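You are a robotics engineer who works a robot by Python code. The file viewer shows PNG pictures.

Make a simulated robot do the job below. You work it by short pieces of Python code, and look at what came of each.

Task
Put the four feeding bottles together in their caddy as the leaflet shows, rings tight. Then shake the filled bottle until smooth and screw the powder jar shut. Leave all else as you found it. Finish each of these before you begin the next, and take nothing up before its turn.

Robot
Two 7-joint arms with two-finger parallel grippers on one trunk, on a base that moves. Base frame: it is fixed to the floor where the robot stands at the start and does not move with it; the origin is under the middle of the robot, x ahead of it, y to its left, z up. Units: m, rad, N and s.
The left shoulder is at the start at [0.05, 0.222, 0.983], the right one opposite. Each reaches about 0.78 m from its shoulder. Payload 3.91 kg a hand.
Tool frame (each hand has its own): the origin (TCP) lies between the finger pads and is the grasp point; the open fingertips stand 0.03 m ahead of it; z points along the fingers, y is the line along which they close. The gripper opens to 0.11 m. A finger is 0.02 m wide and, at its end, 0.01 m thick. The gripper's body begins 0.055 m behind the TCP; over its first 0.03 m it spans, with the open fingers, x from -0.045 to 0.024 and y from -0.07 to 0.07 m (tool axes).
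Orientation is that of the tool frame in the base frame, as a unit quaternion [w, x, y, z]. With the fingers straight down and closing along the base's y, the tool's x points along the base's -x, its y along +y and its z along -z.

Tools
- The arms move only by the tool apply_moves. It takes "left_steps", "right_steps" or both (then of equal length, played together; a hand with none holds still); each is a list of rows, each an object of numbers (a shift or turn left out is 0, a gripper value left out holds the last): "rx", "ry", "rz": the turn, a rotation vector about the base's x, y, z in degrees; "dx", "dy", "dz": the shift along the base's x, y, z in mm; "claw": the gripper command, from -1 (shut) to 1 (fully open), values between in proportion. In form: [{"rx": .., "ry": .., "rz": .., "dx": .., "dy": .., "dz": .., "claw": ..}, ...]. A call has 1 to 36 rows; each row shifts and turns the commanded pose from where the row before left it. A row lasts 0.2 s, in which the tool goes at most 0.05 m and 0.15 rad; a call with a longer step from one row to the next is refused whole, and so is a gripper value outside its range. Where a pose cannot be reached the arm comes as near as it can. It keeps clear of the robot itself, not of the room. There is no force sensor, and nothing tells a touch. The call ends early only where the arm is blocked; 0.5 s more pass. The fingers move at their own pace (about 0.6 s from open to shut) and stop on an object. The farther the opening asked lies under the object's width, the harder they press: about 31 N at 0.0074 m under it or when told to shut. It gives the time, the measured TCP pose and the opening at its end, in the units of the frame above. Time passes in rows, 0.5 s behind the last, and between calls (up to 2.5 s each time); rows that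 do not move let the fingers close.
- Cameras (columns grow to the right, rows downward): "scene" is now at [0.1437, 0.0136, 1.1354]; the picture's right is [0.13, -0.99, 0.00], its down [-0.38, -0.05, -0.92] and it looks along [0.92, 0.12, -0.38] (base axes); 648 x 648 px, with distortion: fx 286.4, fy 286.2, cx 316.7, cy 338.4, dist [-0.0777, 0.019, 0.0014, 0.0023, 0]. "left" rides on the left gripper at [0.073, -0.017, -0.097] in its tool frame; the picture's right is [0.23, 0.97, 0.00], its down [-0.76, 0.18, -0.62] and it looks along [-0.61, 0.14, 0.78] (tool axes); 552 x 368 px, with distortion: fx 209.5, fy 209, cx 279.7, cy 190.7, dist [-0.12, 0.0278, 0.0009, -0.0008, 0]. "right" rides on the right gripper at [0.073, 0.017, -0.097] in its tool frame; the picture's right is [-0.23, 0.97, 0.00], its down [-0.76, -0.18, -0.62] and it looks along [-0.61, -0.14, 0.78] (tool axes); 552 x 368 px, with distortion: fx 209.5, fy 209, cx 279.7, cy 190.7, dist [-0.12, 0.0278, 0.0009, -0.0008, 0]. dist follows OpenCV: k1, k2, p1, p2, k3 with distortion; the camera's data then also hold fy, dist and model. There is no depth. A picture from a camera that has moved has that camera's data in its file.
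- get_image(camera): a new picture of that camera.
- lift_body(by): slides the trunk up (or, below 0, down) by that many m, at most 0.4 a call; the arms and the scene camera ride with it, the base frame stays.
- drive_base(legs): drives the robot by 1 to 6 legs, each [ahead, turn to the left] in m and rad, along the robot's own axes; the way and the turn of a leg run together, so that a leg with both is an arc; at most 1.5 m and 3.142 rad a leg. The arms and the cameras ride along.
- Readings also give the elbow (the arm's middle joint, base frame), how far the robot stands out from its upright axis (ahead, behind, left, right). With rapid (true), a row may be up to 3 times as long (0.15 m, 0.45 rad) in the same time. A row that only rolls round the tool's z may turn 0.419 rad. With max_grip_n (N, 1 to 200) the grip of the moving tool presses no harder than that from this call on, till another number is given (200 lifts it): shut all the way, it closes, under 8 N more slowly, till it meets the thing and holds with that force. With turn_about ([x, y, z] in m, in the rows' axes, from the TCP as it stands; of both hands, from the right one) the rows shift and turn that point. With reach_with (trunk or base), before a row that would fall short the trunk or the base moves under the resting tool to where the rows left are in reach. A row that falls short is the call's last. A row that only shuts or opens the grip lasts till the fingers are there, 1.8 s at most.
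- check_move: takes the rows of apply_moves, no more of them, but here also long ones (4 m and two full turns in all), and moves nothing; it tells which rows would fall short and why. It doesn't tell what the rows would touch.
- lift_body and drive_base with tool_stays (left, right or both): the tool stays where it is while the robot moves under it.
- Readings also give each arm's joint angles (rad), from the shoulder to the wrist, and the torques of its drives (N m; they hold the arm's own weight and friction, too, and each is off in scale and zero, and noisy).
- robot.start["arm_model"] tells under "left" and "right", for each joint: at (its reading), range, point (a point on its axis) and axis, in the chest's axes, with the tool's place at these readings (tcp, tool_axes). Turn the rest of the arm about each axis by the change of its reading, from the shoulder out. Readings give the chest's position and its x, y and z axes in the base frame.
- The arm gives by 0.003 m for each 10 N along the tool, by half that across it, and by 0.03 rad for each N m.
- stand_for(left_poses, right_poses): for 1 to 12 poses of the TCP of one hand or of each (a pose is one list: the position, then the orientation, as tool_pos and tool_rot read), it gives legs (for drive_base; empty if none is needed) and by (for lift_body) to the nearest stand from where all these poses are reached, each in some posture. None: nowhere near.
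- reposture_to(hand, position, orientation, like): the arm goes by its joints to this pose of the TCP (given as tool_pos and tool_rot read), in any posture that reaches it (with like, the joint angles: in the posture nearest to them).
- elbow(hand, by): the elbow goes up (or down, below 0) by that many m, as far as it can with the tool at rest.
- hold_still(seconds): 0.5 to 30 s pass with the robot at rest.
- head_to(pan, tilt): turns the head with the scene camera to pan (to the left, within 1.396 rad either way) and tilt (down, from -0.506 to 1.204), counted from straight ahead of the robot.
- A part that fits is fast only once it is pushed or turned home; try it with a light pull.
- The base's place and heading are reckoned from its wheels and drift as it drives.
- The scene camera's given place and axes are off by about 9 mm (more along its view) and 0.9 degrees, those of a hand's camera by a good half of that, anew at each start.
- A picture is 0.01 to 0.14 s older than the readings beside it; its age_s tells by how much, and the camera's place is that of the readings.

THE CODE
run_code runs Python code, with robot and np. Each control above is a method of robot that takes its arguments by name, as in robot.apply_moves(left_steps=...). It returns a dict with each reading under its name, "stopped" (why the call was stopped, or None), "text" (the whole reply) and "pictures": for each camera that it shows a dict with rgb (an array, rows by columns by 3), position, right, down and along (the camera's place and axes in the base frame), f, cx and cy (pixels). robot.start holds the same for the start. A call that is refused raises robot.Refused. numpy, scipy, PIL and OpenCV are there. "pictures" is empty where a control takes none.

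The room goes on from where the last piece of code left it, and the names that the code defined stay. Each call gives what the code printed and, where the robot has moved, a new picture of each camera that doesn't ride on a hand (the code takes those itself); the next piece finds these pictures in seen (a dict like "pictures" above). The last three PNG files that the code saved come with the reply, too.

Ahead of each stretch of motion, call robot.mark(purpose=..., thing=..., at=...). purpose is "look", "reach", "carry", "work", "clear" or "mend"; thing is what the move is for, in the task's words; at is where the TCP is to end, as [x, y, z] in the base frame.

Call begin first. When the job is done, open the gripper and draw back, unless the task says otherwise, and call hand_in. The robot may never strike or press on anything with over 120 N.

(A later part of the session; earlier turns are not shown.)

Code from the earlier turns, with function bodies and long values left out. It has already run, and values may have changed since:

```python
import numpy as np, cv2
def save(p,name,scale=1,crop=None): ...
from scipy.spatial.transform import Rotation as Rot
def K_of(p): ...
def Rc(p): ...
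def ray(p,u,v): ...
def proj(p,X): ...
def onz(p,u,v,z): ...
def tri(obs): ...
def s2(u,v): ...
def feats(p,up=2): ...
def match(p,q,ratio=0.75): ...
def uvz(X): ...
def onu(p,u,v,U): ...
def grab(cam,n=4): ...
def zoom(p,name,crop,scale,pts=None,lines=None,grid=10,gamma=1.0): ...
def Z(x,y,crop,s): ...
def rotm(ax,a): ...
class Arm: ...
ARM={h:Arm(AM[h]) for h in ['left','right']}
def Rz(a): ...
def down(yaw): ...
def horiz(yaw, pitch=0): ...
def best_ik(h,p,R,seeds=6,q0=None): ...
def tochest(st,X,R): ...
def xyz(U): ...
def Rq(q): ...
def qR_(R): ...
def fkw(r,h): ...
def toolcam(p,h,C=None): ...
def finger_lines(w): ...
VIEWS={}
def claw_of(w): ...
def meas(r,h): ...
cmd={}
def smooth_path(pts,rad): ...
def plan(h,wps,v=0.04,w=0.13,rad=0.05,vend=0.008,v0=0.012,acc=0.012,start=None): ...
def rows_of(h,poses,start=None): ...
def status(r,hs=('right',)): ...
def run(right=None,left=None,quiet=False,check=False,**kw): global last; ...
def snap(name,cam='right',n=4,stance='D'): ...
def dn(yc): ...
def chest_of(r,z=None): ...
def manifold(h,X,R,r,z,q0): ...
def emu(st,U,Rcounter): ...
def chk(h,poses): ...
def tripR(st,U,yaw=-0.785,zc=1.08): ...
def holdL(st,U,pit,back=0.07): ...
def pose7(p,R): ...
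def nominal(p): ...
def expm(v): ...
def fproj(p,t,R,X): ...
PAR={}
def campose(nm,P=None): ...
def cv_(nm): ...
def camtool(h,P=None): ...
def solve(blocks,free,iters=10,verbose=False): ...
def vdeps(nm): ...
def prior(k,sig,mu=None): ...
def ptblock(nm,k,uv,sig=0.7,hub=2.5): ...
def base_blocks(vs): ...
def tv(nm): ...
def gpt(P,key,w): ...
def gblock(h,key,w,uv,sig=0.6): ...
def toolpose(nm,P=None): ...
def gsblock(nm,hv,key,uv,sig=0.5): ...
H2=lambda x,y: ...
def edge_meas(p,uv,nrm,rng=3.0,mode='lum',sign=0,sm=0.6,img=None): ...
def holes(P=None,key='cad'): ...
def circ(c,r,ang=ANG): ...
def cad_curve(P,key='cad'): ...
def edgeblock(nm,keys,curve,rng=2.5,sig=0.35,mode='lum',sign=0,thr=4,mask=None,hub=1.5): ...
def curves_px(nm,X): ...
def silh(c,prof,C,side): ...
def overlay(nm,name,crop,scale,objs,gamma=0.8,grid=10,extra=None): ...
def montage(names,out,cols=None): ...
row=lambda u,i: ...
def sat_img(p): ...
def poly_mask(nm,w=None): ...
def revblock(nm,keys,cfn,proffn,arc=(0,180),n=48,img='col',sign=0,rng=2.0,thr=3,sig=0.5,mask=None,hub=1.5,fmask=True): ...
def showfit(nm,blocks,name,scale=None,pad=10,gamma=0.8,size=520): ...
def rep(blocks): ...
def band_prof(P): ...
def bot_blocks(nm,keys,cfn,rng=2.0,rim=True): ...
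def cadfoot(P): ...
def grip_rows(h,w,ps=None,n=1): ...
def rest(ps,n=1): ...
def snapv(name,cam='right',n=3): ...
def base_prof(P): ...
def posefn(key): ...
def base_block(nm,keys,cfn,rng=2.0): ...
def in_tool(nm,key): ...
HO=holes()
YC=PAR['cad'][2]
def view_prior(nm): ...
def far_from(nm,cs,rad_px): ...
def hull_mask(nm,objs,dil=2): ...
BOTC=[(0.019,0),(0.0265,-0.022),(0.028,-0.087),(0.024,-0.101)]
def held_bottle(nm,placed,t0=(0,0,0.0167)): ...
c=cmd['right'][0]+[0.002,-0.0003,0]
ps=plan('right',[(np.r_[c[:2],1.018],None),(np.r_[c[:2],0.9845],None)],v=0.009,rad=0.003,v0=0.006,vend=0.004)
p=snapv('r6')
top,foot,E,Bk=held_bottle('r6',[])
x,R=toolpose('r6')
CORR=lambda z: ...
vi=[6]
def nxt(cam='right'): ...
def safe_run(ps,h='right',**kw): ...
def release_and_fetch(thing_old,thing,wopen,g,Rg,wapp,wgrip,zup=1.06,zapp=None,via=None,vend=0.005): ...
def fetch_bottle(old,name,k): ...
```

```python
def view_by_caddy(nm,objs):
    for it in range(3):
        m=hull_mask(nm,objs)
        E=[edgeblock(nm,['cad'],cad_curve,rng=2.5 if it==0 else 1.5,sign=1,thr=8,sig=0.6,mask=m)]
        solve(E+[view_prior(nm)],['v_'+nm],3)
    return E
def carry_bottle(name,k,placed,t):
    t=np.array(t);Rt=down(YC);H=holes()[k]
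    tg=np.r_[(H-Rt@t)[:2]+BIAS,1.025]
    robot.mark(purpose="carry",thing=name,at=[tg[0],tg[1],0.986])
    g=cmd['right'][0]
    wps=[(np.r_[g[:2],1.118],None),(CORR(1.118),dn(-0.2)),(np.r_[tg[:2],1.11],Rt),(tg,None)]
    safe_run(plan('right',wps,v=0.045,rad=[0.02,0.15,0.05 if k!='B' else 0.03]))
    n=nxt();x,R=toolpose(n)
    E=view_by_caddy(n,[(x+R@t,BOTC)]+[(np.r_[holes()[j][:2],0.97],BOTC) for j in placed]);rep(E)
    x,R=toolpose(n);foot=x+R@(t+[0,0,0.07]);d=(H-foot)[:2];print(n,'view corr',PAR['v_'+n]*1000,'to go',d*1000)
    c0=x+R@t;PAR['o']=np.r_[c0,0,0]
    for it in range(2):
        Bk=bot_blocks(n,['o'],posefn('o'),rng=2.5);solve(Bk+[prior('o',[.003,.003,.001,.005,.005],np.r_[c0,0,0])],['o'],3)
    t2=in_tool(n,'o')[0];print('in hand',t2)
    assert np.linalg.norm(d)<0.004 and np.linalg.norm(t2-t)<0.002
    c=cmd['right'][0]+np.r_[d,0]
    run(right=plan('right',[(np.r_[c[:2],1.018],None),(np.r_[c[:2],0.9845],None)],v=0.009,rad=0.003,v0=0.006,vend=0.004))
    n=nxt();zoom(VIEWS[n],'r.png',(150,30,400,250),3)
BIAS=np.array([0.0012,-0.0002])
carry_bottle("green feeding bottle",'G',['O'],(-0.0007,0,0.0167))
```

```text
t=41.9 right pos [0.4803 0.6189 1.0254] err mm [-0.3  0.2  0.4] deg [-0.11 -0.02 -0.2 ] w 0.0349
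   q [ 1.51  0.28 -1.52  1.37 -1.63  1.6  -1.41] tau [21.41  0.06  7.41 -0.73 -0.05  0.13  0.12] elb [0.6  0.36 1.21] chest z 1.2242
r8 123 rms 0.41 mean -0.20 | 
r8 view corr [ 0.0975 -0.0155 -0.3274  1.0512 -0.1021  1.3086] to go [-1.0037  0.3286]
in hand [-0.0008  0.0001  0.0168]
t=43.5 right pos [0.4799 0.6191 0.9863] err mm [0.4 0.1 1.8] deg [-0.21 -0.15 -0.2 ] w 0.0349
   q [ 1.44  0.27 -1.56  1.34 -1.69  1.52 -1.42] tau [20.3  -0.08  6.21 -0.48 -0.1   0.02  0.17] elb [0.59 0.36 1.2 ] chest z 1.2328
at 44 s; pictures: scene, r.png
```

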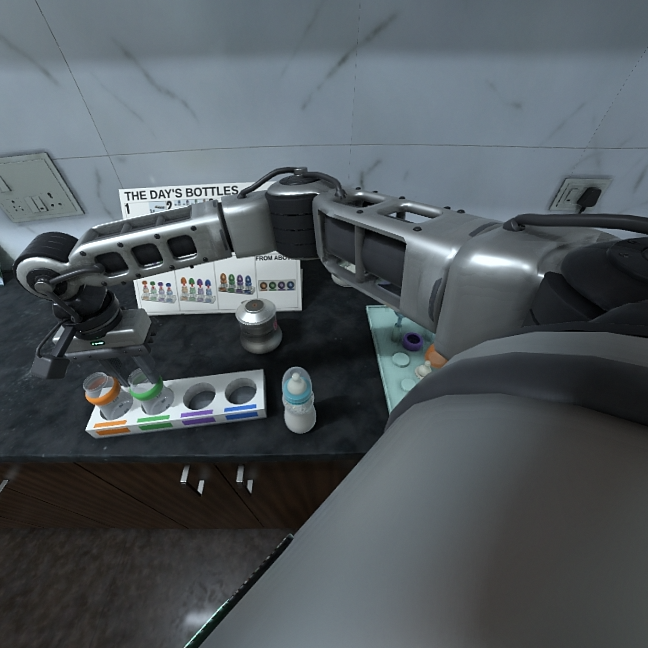

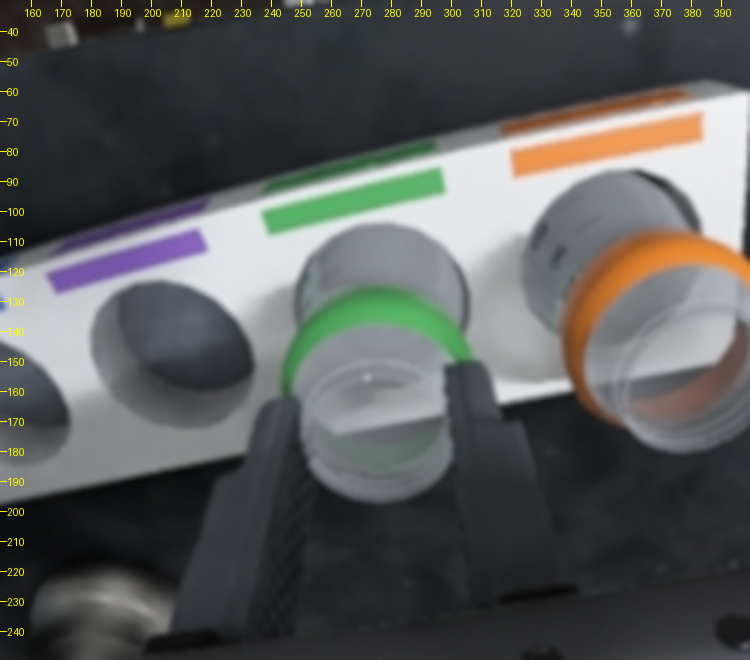

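```python
def fetch_bottle(old,name,k):
    g=np.r_[PAR['b'+k],0.987]
    ps,pp=release_and_fetch(old,name,0.056,g,dn(-0.785),0.056,None)
    run(right=ps,quiet=True)
    robot.mark(purpose="reach",thing=name,at=list(g))
    pp=rest(pp,1);safe_run(pp+grip_rows('right',0.031,pp))
    n=nxt();x,R=toolpose(n);c0=x+R@[0,0,0.0167];PAR['o']=np.r_[c0,0,0]
    for it in range(3):
        Bk=bot_blocks(n,['o'],posefn('o'),rng=2.5)+[base_block(n,['o'],posefn('o'))]
        solve(Bk+[prior('o',[.003,.003,.001,.02,.02],np.r_[c0,0,0])],['o'],3)
    print(n,PAR['o'],in_tool(n,'o'));rep(Bk);showfit(n,Bk,'r2.png',pad=30);return n
n=fetch_bottle("green feeding bottle","purple feeding bottle",'P')
```

```text
t=50.0 right pos [ 0.8534 -0.0153  0.9865] err mm [ 1.3  0.1 -0.5] deg [-0.43 -0.23 -0.37] w 0.0347
   q [ 1.44  1.9  -1.7   1.23 -1.45  1.35 -2.28] tau [ 3.08  1.47  6.89 -1.66  0.    0.11  0.18] elb [ 0.57 -0.07  1.24] chest z 1.2327
r10 [ 0.8535 -0.015   0.9703 -0.0046  0.0072] (array([0.0001, 0.0001, 0.0165]), array([-0.0102,  0.0042, -0.9999]))
r10 18 rms 0.08 mean -0.05 | r10 20 rms 0.17 mean 0.05 | r10 14 rms 0.15 mean -0.08 | r10 18 rms 0.24 mean -0.02 |
at 50 s; pictures: scene, r2.png
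```

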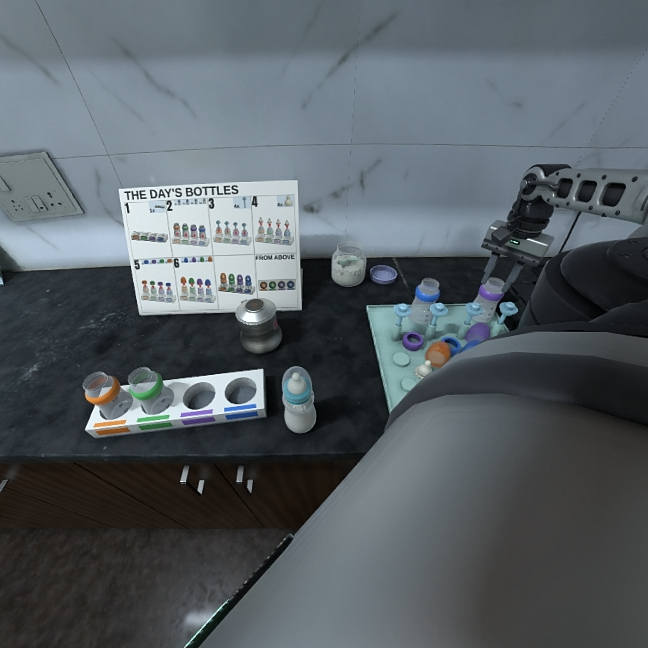

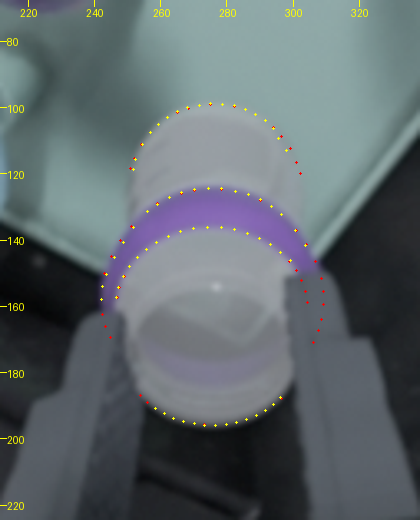

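```python
BIAS=np.array([0.0003,0.0])
carry_bottle("purple feeding bottle",'P',['O','G'],(0.0005,-0.0001,0.0166))
```

```text
t=54.9 right pos [0.5063 0.547  1.0252] err mm [ 0.9 -0.6  0.2] deg [-0.08 -0.25 -0.07] w 0.0345
   q [ 1.45  0.54 -1.47  1.7  -1.67  1.62 -1.34] tau [19.39  0.39  7.6  -0.45 -0.08  0.1   0.14] elb [0.64 0.29 1.2 ] chest z 1.2328
r11 85 rms 0.43 mean -0.25 | 
r11 view corr [-0.7717 -0.0866  0.4354  0.1945  0.5983  2.3071] to go [-0.9134  0.3523]
in hand [0.     0.0001 0.0166]
t=56.2 right pos [0.5048 0.5476 0.9872] err mm [ 0.3 -0.3  2.7] deg [-0.08 -0.24 -0.2 ] w 0.0345
   q [ 1.39  0.53 -1.52  1.68 -1.74  1.56 -1.35] tau [18.51 -0.66  6.38 -0.68 -0.2   0.06  0.19] elb [0.64 0.3  1.18] chest z 1.2329
at 56 s; pictures: scene, r.png
```

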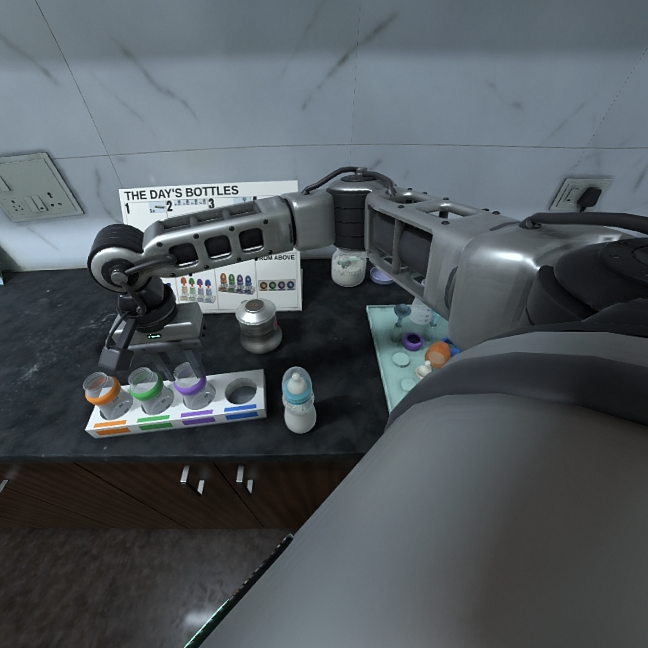

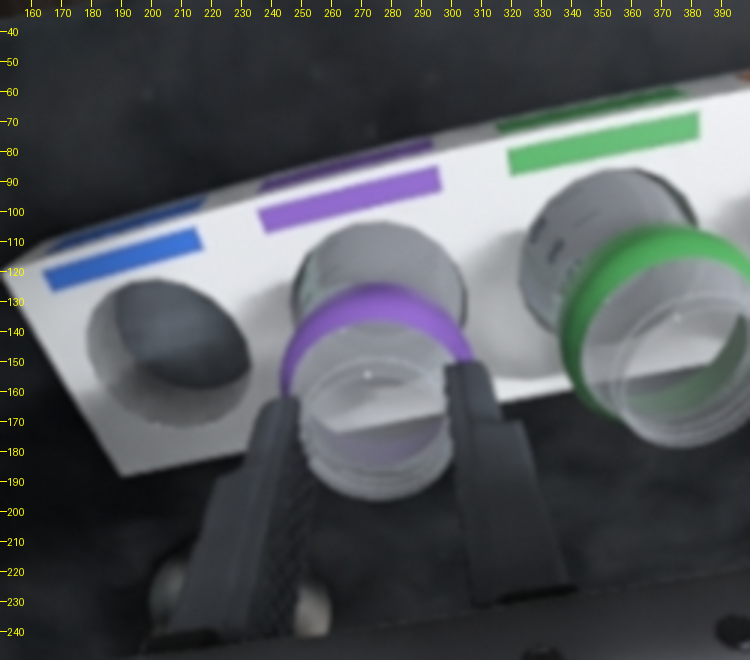

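```python
n=fetch_bottle("purple feeding bottle","blue feeding bottle",'B')
```

```text
t=61.7 right pos [0.8212 0.1325 0.9876] err mm [ 0.3 -0.7  0.6] deg [-0.19  0.17  0.21] w 0.0348
   q [ 1.3   1.77 -1.53  1.57 -1.52  1.35 -1.81] tau [ 7.11  3.    7.46 -1.25 -0.06  0.18  0.13] elb [ 0.61 -0.05  1.24] chest z 1.2279
r13 [0.8208 0.132  0.9712 0.0098 0.0022] (array([-0.0001, -0.0001,  0.0163]), array([-0.0073, -0.0106, -0.9999]))
r13 17 rms 0.22 mean 0.08 | r13 20 rms 0.42 mean -0.19 | r13 14 rms 0.29 mean -0.04 | r13 18 rms 0.38 mean 0.06 |
at 62 s; pictures: scene, r2.png
```

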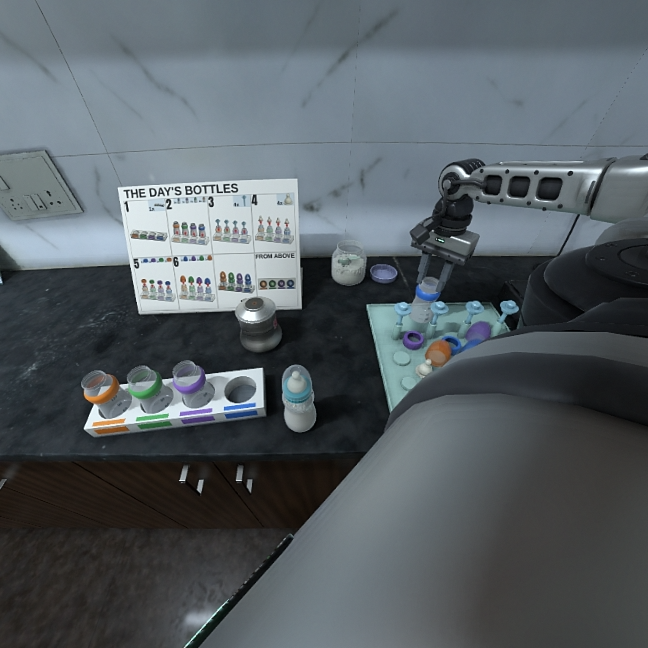

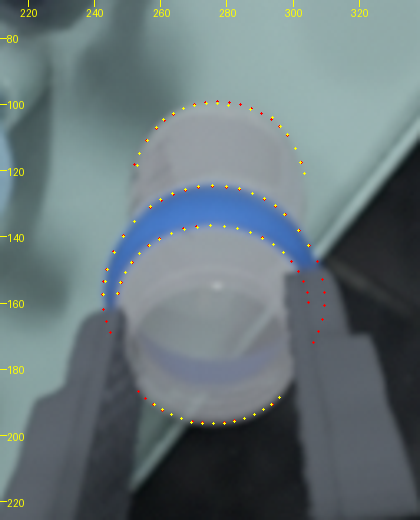

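```python
BIAS=np.array([0.0,0.0])
carry_bottle("blue feeding bottle",'B',['O','G','P'],(0.0,0.0002,0.0164))
```

```text
t=65.8 right pos [0.5283 0.4736 1.0257] err mm [-1.1 -1.7  0.7] deg [-0.06 -0.36  0.04] w 0.0348
   q [ 1.4   0.78 -1.41  1.97 -1.67  1.66 -1.32] tau [17.65  0.82  7.51 -0.45 -0.11  0.1   0.11] elb [0.67 0.22 1.19] chest z 1.2278
r14 44 rms 0.37 mean -0.09 | 
r14 view corr [-0.0525  0.3635 -0.1987 -0.0598 -0.4111  2.7902] to go [0.5218 0.7991]
in hand [-0.0001  0.      0.0162]
t=67.5 right pos [0.53   0.4751 0.9854] err mm [ 0.  -1.   0.9] deg [ 0.08 -0.45  0.04] w 0.0348
   q [ 1.33  0.78 -1.45  1.95 -1.76  1.59 -1.34] tau [16.89  1.    6.64 -0.32  0.07  0.18  0.14] elb [0.66 0.22 1.18] chest z 1.2278
at 67 s; pictures: scene, r.png
```

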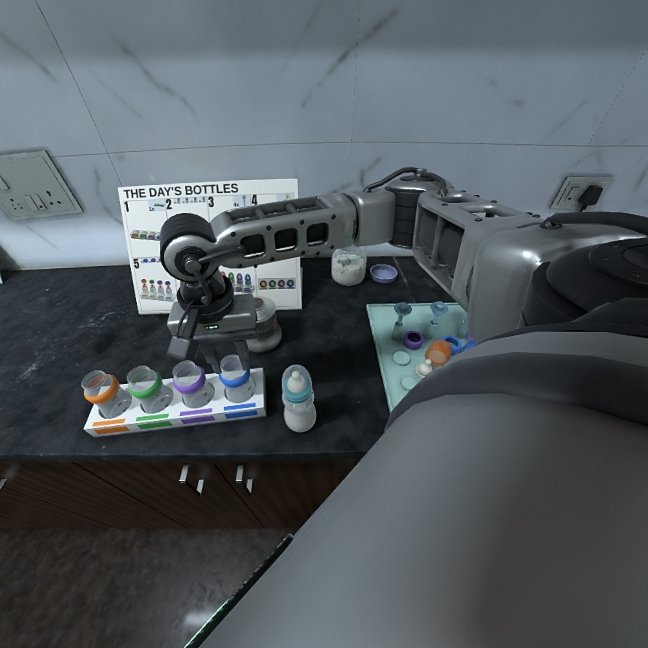

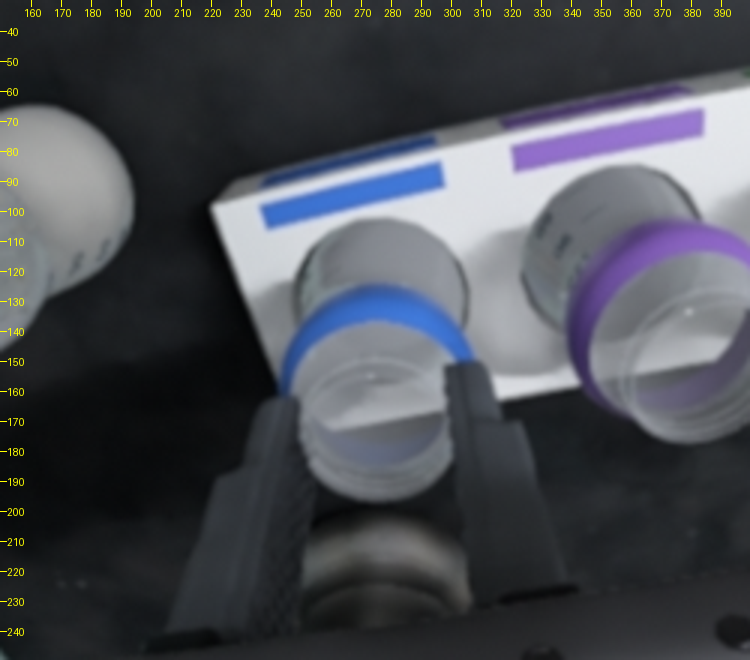

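```python
for i in range(4): PAR[f'V{i+1}']=(Rz(0.2075)@[0.7575,0.0378-0.076*i,0])[:2]
print([PAR[f'V{i+1}'] for i in range(4)],[PAR[f'vent{i+1}'] for i in range(4)])
vc=[(0.0085,0.966),(0.0085,0.955),(0.0195,0.955),(0.0045,0.935),(0.008,0.905)]
ob=[(np.r_[PAR[f'V{i+1}'],0],vc) for i in range(4)]
overlay('r3','a.png',(150,0,290,190),4,ob);overlay('r13','b.png',(120,20,260,210),4,ob)
montage(['a.png','b.png'],'r.png')
overlay('s0','s.png',(250,285,375,345),10,ob)
zoom(VIEWS['r10'],'r2.png',(0,0,300,230),4,gamma=0.8)
```

```text
[array([0.7335, 0.193 ]), array([0.7491, 0.1187]), array([0.7648, 0.0443]), array([ 0.7804, -0.0301])] [array([0.7356, 0.1937, 0.9636]), array([0.7525, 0.1196, 0.9641]), array([0.7667, 0.0454, 0.9644]), array([ 0.7814, -0.0287,  0.964 ])]
at 67 s; pictures: r.png, s.png, r2.png
```

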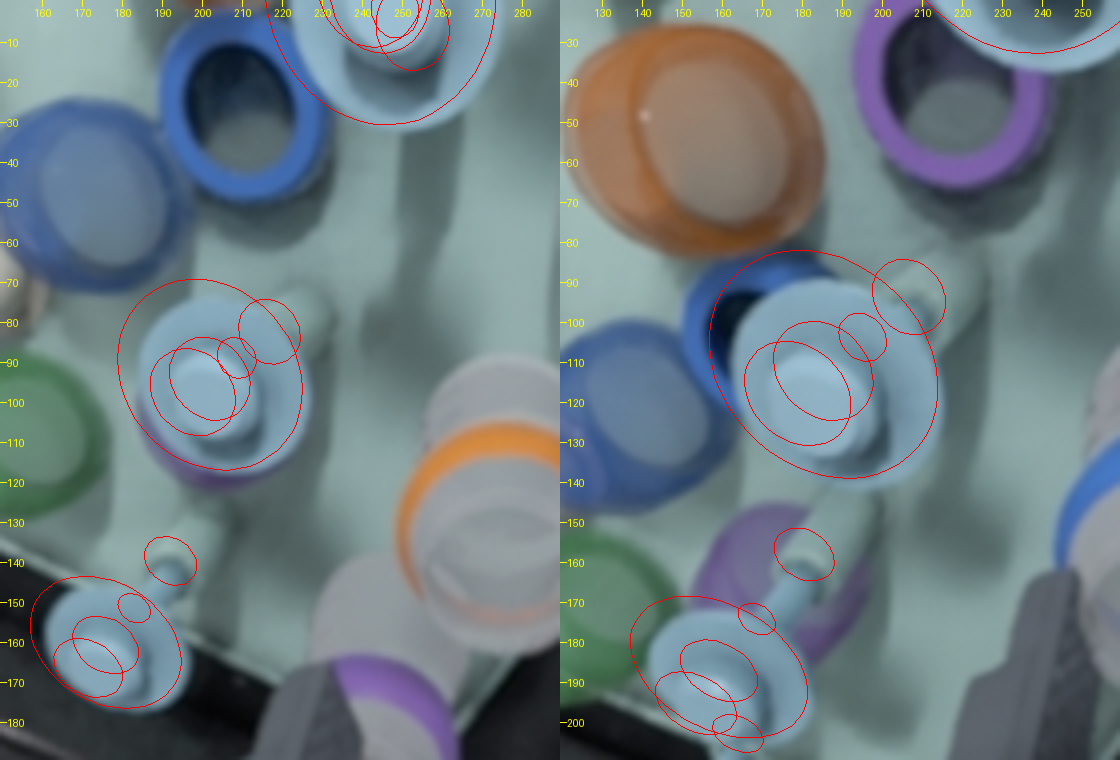

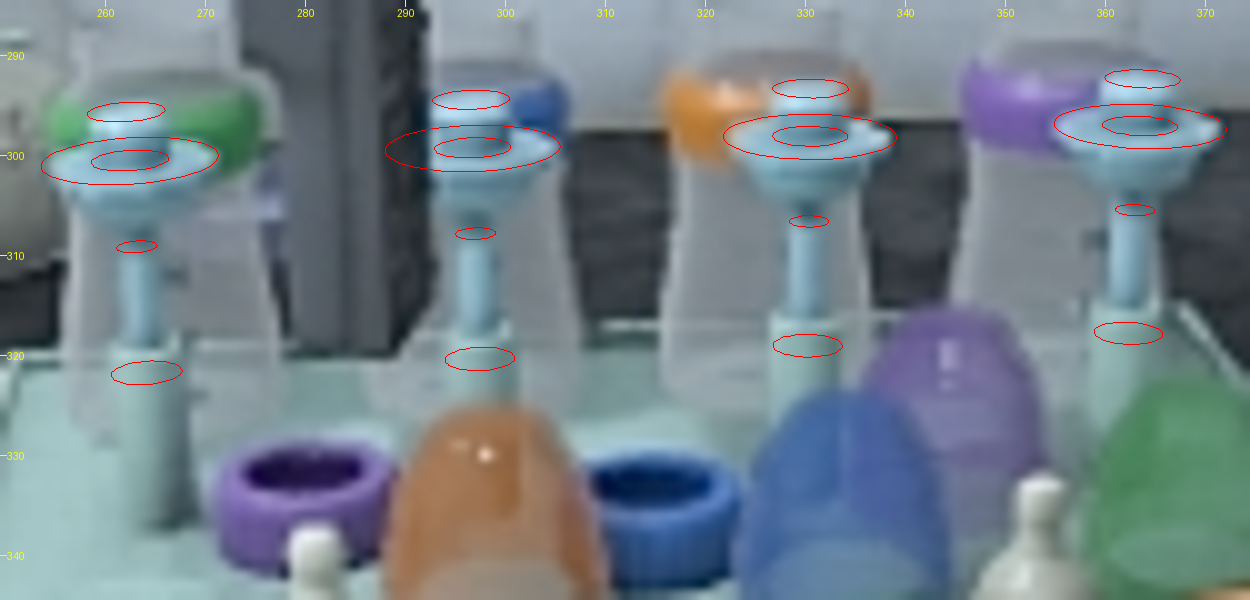

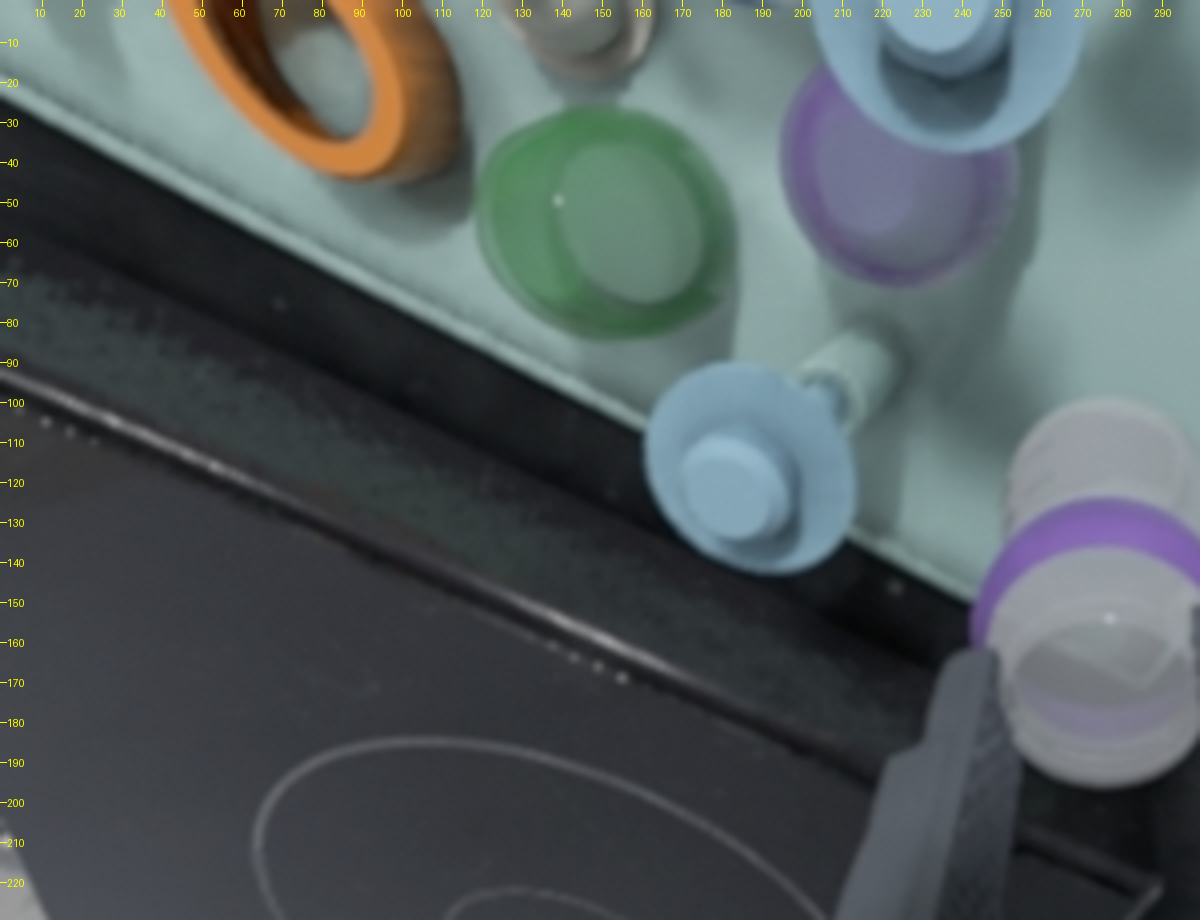

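```python
for i in range(4): PAR[f'V{i+1}']=PAR[f'V{i+1}']+[0.0022,0.0003]
PAR['sh_vent']=np.array([0.955,0.0182,0.008,0.011])  # disc z, disc r, knob r, knob h
def vent_blocks(nm,keys,cfn,rng=2.0,knob=True,fmask=True):
    B=[revblock(nm,keys+['sh_vent'],cfn,lambda P:[P['sh_vent'][1],0],arc=(0,180) if nm[0]!='s' else (0,115),img='col',rng=rng,thr=2.5,fmask=fmask)]
    if knob and nm[0]!='s':
        B.append(revblock(nm,keys+['sh_vent'],cfn,lambda P:[[P['sh_vent'][2],P['sh_vent'][3]]],arc=(100,180),n=24,img='lum',sign=-1,rng=rng,thr=2))
        B.append(revblock(nm,keys+['sh_vent'],cfn,lambda P:[[P['sh_vent'][2],0]],arc=(0,75),n=24,img='lum',rng=min(rng,1.5),thr=2))
    return B
vv={'r2':[1,2],'r3':[2,3,4],'r4':[3,4],'r7':[1,2],'r10':[3,4],'r13':[1,2,3],'s3':[1,2,3,4],'sC':[1,2,3,4],'sB':[1,2,3,4]}
for it in range(4):
    VB=sum([vent_blocks(n,[f'V{i}'],lambda P,i=i:np.r_[P[f'V{i}'],P['sh_vent'][0]],rng=3 if it<2 else 1.5) for n,ii in vv.items() for i in ii],[])
    fr=['sh_vent','V1','V2','V3','V4']+['v_'+n for n in ['r4','r7','r10','r13']]
    sd=solve(VB+[view_prior(n) for n in ['r4','r7','r10','r13']],fr,3)
for k in fr: print(k,PAR[k])
showfit('r3',VB,'a.png');showfit('r10',VB,'b.png');showfit('r7',VB,'c.png');showfit('r13',VB,'d.png');montage(['a.png','b.png','c.png','d.png'],'r.png',4)
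showfit('sC',VB,'s.png',size=1100)
```

```text
sh_vent [0.9539 0.0183 0.0089 0.0074]
V1 [0.7367 0.193 ]
V2 [0.7524 0.1187]
V3 [0.7681 0.0444]
V4 [ 0.7836 -0.0302]
v_r4 [-0.0005 -0.0006  0.0001  0.0019  0.0009  0.0002]
v_r7 [ 0.0001  0.0002 -0.0005  0.0034  0.0012  0.0019]
v_r10 [-0.0011  0.     -0.      0.0012  0.0015 -0.0013]
v_r13 [-0.0001  0.0011 -0.0005  0.0026  0.0007  0.0006]
at 67 s; pictures: r.png, s.png
```

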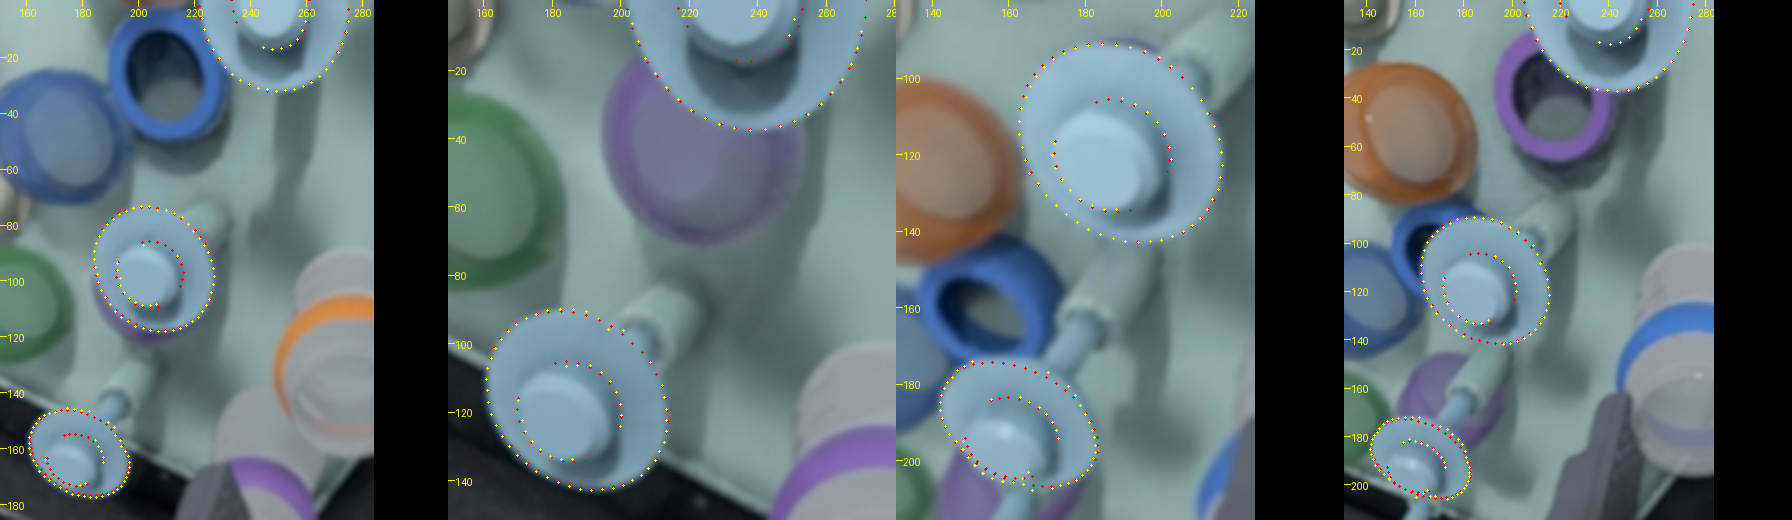

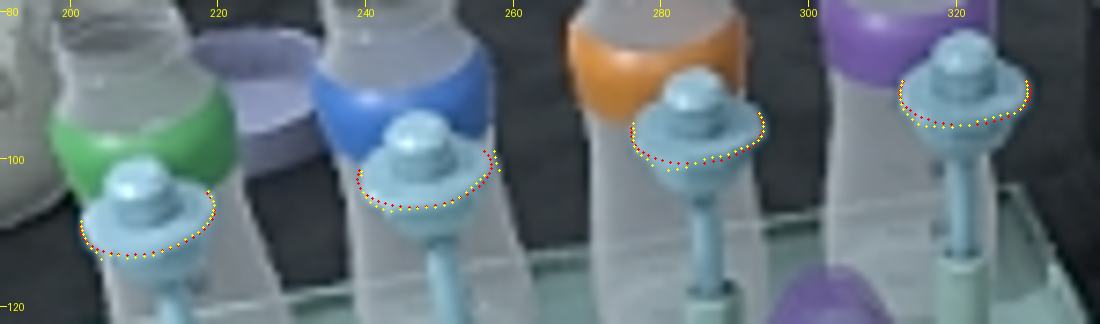

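```python
def held_vent(n,t0=(0,0,0.0326)):
    x,R=toolpose(n);c0=x+R@np.array(t0);PAR['o']=np.r_[c0,0,0]
    for it in range(3):
        Bk=vent_blocks(n,['o'],posefn('o'),rng=3.0 if it==0 else 2.0,knob=False)
        solve(Bk+[prior('o',[.003,.003,.001,.01,.01],np.r_[c0,0,0])],['o'],3)
    print(n,PAR['o'],in_tool(n,'o'));rep(Bk);return in_tool(n,'o')[0],Bk
def fetch_vent(old,wopen,i):
    g=np.r_[PAR[f'V{i}'],0.9868]
    ps,pp=release_and_fetch(old,'vent',wopen,g,dn(-0.785),0.034,None)
    run(right=ps,quiet=True)
    robot.mark(purpose="reach",thing='vent of a feeding bottle',at=list(g))
    pp=rest(pp,1);safe_run(pp+grip_rows('right',0.010,pp))
    n=nxt();t,Bk=held_vent(n);showfit(n,Bk,'r2.png',pad=30);return t
t=fetch_vent("blue feeding bottle",0.056,1);ns=nxt('scene')
```

```text
t=72.3 right pos [0.7371 0.194  0.9864] err mm [ 0.4  1.  -0.4] deg [-0.25 -0.05  0.21] w 0.0155
   q [ 1.17  1.8  -1.41  1.95 -1.57  1.33 -1.44] tau [ 7.16  4.25  7.11 -1.15 -0.05  0.15  0.12] elb [ 0.6  -0.05  1.24] chest z 1.224
r16 [ 0.7377  0.1951  0.9544 -0.0051 -0.007 ] (array([0.0003, 0.0006, 0.0318]), array([ 0.0054, -0.002 , -1.    ]))
r16 14 rms 0.40 mean -0.20 |
at 72 s; pictures: scene, r2.png
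```

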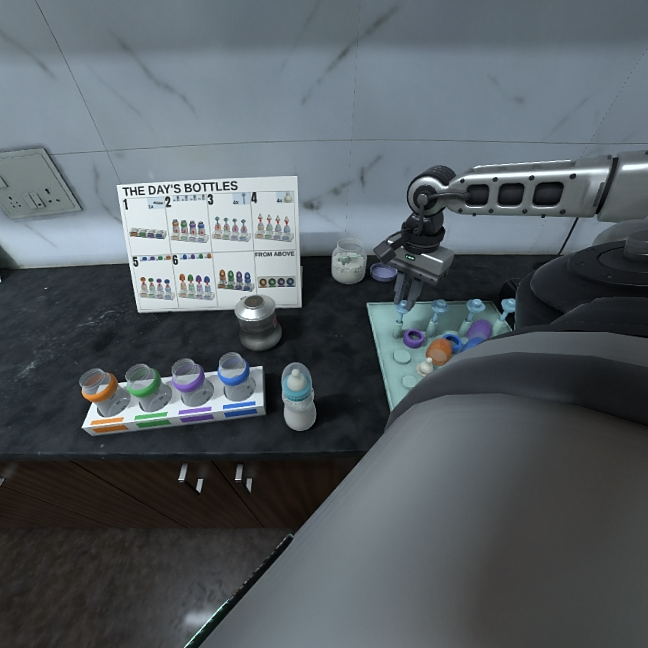

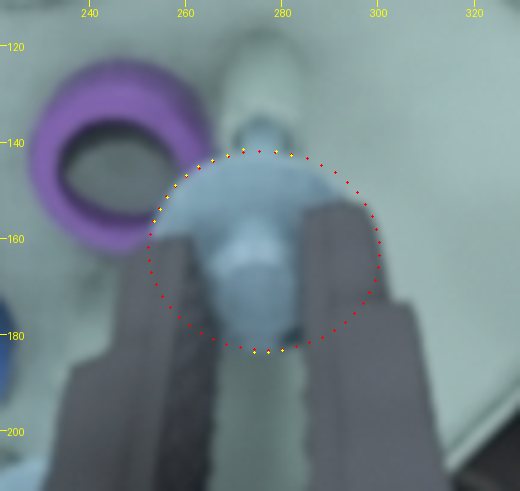

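```python
for k in 'OGPB': PAR['B'+k]=holes()[k][:2].copy()
def fit_bottles(views,ztop=0.970,mask=None):
    for it in range(3):
        Bk=sum([bot_blocks(n,['B'+k],lambda P,k=k:np.r_[P['B'+k],ztop],rng=2.0,rim=False) for n,kk in views.items() for k in kk],[])
        solve(Bk,sorted({'B'+k for kk in views.values() for k in kk}),2)
    return Bk
view_by_caddy(ns,[(np.r_[holes()[j][:2],0.97],BOTC) for j in 'OGPB']);print(PAR['v_'+ns]*1000)
Bk=fit_bottles({ns:'OGPB'})
print({k:((PAR['B'+k]-holes()[k][:2])*1000).round(1) for k in 'OGPB'})
for k in 'OGPB': PAR['B'+k]=(PAR['B'+k]+holes()[k][:2])/2
def carry_to(name,k,t,zhov,zend,zc=1.115,bias=None,Rt=None,zlift=None,rad=(0.02,0.15,0.04)):
    t=np.array(t);Rt=down(YC) if Rt is None else Rt
    b=np.array({'O':(0.0012,-0.0002),'G':(0.0003,0),'P':(0,0),'B':(0.0004,0.0006)}[k]) if bias is None else bias
    tg=np.r_[PAR['B'+k]-(Rt@t)[:2]+b,zhov]
    robot.mark(purpose="carry",thing=name,at=[tg[0],tg[1],zend])
    g=cmd['right'][0]
    wps=[(np.r_[g[:2],zlift or zc],None),(CORR(zc),dn(-0.2)),(np.r_[tg[:2],zc],Rt),(tg,None)]
    safe_run(plan('right',wps,v=0.045,rad=list(rad)))
    return nxt()
def band_fit(n,k,ztop=0.970,mask=None):
    PAR['tb']=np.r_[PAR['B'+k],ztop];c0=PAR['tb'].copy()
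    for it in range(3):
        cf=lambda P:P['tb']
        Bk=[revblock(n,['tb'],cf,lambda P:P['sh_bot'][2:4],arc=(0,80),img='sat',sign=1,rng=2.0,thr=5,mask=mask),
            revblock(n,['tb'],cf,band_prof,arc=(0,110),img='sat',sign=-1,rng=2.0,thr=5,mask=mask)]
        solve(Bk+[prior('tb',[.003,.003,.0005],c0)],['tb'],2)
    return PAR['tb'].copy(),Bk
n=carry_to('vent, into the orange bottle','O',(0,0,0.032),1.027,1.003,zc=1.12)
t,Bk=held_vent(n);tb,B2=band_fit(n,'O');rep(B2);print('to go',(tb-PAR['o'][:3])*1000,(tb[:2]-PAR['BO'])*1000)
showfit(n,Bk+B2,'r2.png',pad=30,size=700)
```

```text
[-0.1122 -0.2688  0.0947 -0.6344  0.1577  0.2393]
{'O': array([ 0.9, -1.3]), 'G': array([-0.4, -1. ]), 'P': array([-1.1,  0. ]), 'B': array([0.7, 0.5])}
t=77.1 right pos [0.4563 0.6898 1.028 ] err mm [-0.7 -0.3  1. ] deg [-0.23 -0.04  0.15] w 0.0154
   q [ 1.53 -0.02 -1.53  0.89 -1.63  1.58 -1.59] tau [22.9   0.11  5.69 -0.63 -0.08  0.11  0.17] elb [0.52 0.41 1.22] chest z 1.2317
r18 [ 0.4568  0.6907  0.9945 -0.0003  0.0005] (array([-0.0008,  0.0006,  0.0328]), array([-0.0006, -0.0038, -1.    ]))
r18 16 rms 0.35 mean 0.04 | 
r18 22 rms 0.12 mean -0.05 | r18 30 rms 0.28 mean 0.10 | 
to go [  0.0942   0.0346 -24.7905] [1.1379 0.3696]
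at 77 s; pictures: scene, r2.png
```

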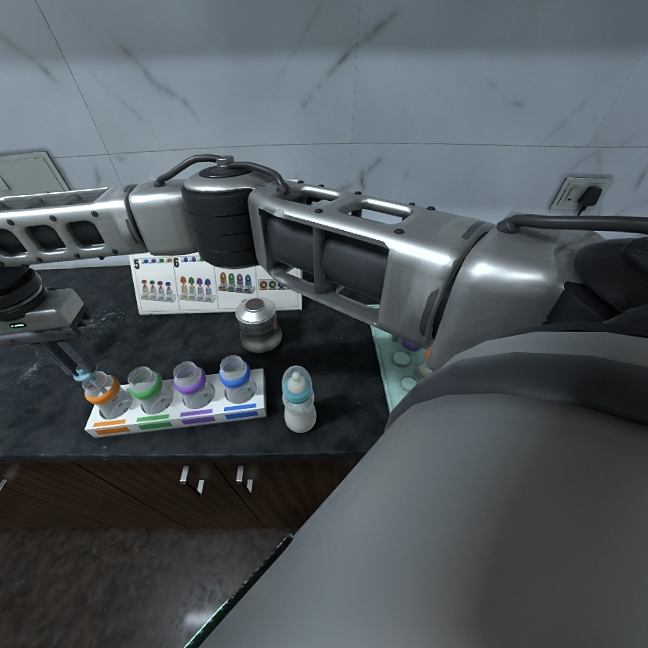

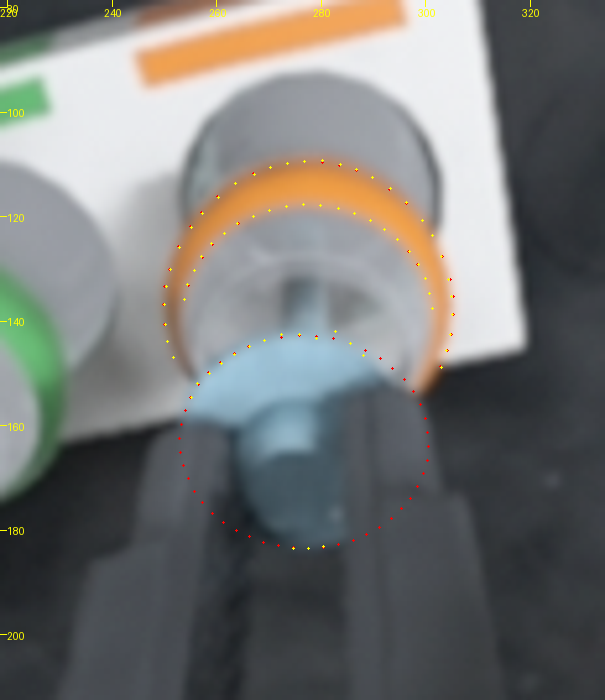

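```python
def jac_w(r,h='right'):
    x,R,Pp,A=ARM[h].fk(r[h+'_joint angles'],True);C=np.array(r['chest axes']).T
    return np.vstack([C@np.cross(A,x-Pp).T,C@A.T])
def descend(d,zs,v=0.008,hold=0,**kw):
    c=cmd['right'][0]+np.r_[d[:2],0]
    wps=[(np.r_[c[:2],z],None) for z in zs]
    ps=plan('right',wps,v=v,rad=0.003,v0=0.006,vend=0.003)
    return run(right=rest(ps,hold),**kw)
descend([0,0],[1.0005])
n=nxt();t,Bk=held_vent(n);tb,B2=band_fit(n,'O');print('to go',(tb-PAR['o'][:3])*1000,tb,toolpose(n)[0])
showfit(n,Bk+B2,'r2.png',pad=30,size=700)
ns=nxt('scene');zoom(VIEWS[ns],'s.png',(50,335,180,440),7)
```

```text
t=78.2 right pos [0.4575 0.6894 1.0041] err mm [ 0.5 -0.7  3.6] deg [-0.23 -0.04  0.15] w 0.0154
   q [ 1.49 -0.03 -1.55  0.87 -1.65  1.54 -1.6 ] tau [19.83 -0.46  4.26 -0.63 -0.09 -0.11  0.17] elb [0.52 0.41 1.21] chest z 1.2309
r19 [ 0.4584  0.6899  0.971  -0.      0.0008] (array([-0.0008,  0.0003,  0.0328]), array([-0.0013, -0.0041, -1.    ]))
r19 15 rms 0.32 mean 0.01 | 
to go [-1.45    0.672  -1.3697] [0.4569 0.6906 0.9696] [0.4576 0.6895 1.0038]
at 78 s; pictures: scene, r2.png, s.png
```

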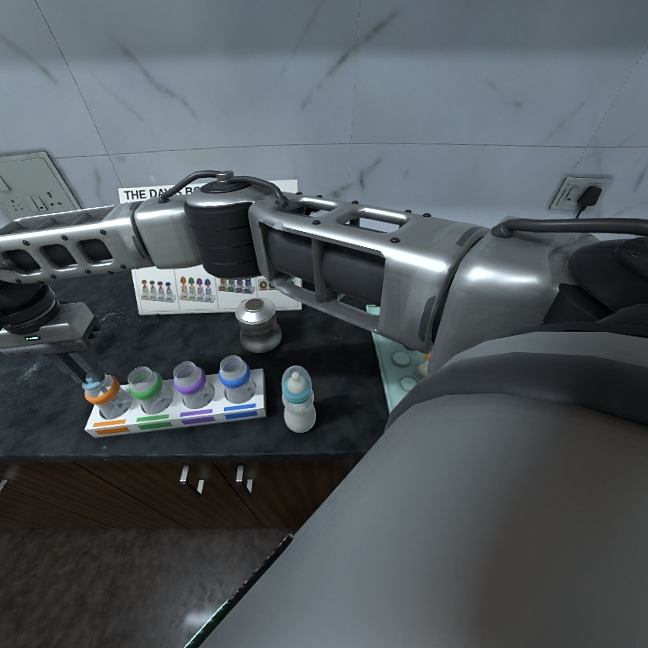

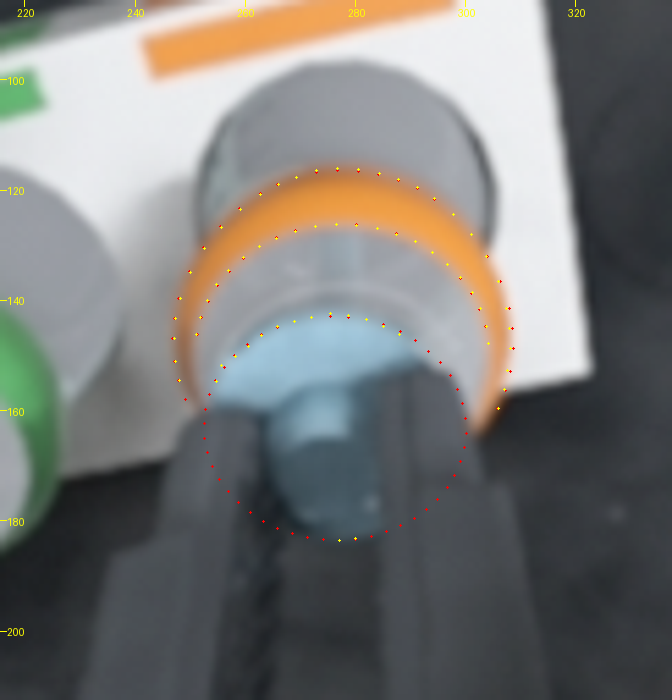

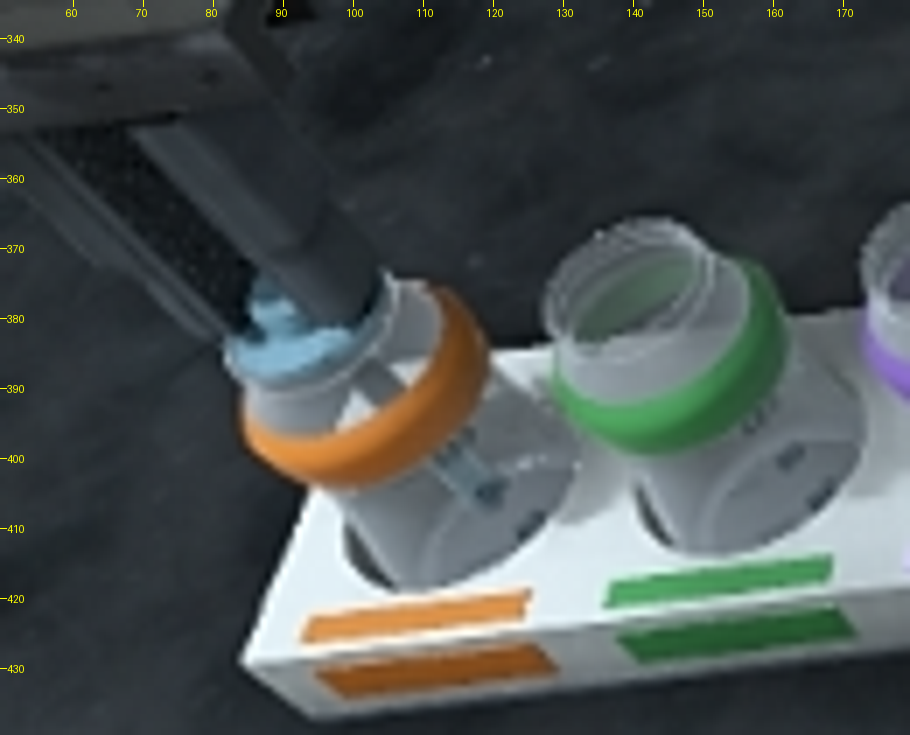

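```python
c=cmd['right'][0]+[-0.001,0.0005,0.003]
run(right=[[c,cmd['right'][1],cmd['right'][2]]])
n=nxt();t,Bk=held_vent(n);tb,B2=band_fit(n,'O');print('to go',(tb-PAR['o'][:3])*1000,tb,toolpose(n)[0])
t=fetch_vent("vent",0.034,2);ns=nxt('scene');zoom(VIEWS[ns],'s.png',(60,335,280,440),5)
```

```text
t=78.8 right pos [0.458  0.6911 1.005 ] err mm [2.  0.5 1.5] deg [-0.23 -0.04  0.15] w 0.0154
   q [ 1.49 -0.03 -1.55  0.87 -1.65  1.54 -1.6 ] tau [22.42 -1.    5.52 -0.77 -0.11  0.08  0.16] elb [0.52 0.41 1.21] chest z 1.23
r21 [ 0.4585  0.6923  0.9716  0.0002 -0.0005] (array([-0.0007,  0.0005,  0.0326]), array([ 0.0002, -0.0038, -1.    ]))
r21 16 rms 0.15 mean -0.00 | 
to go [-0.9525 -0.4602 -1.9028] [0.4575 0.6919 0.9697] [0.4579 0.6917 1.0042]
t=85.3 right pos [0.7529 0.1198 0.9872] err mm [0.5 1.1 0.4] deg [-0.33  0.1  -0.04] w 0.0158
   q [ 1.43  1.97 -1.64  1.89 -1.58  1.36 -1.68] tau [ 4.25  1.59  7.39 -1.04 -0.02  0.15  0.14] elb [ 0.56 -0.09  1.24] chest z 1.2257
r22 [ 0.7541  0.1199  0.9547 -0.0014 -0.0027] (array([-0.0008,  0.0008,  0.0324]), array([ 0.001 , -0.0057, -1.    ]))
r22 12 rms 0.51 mean -0.10 |
at 85 s; pictures: scene, r2.png, s.png
```

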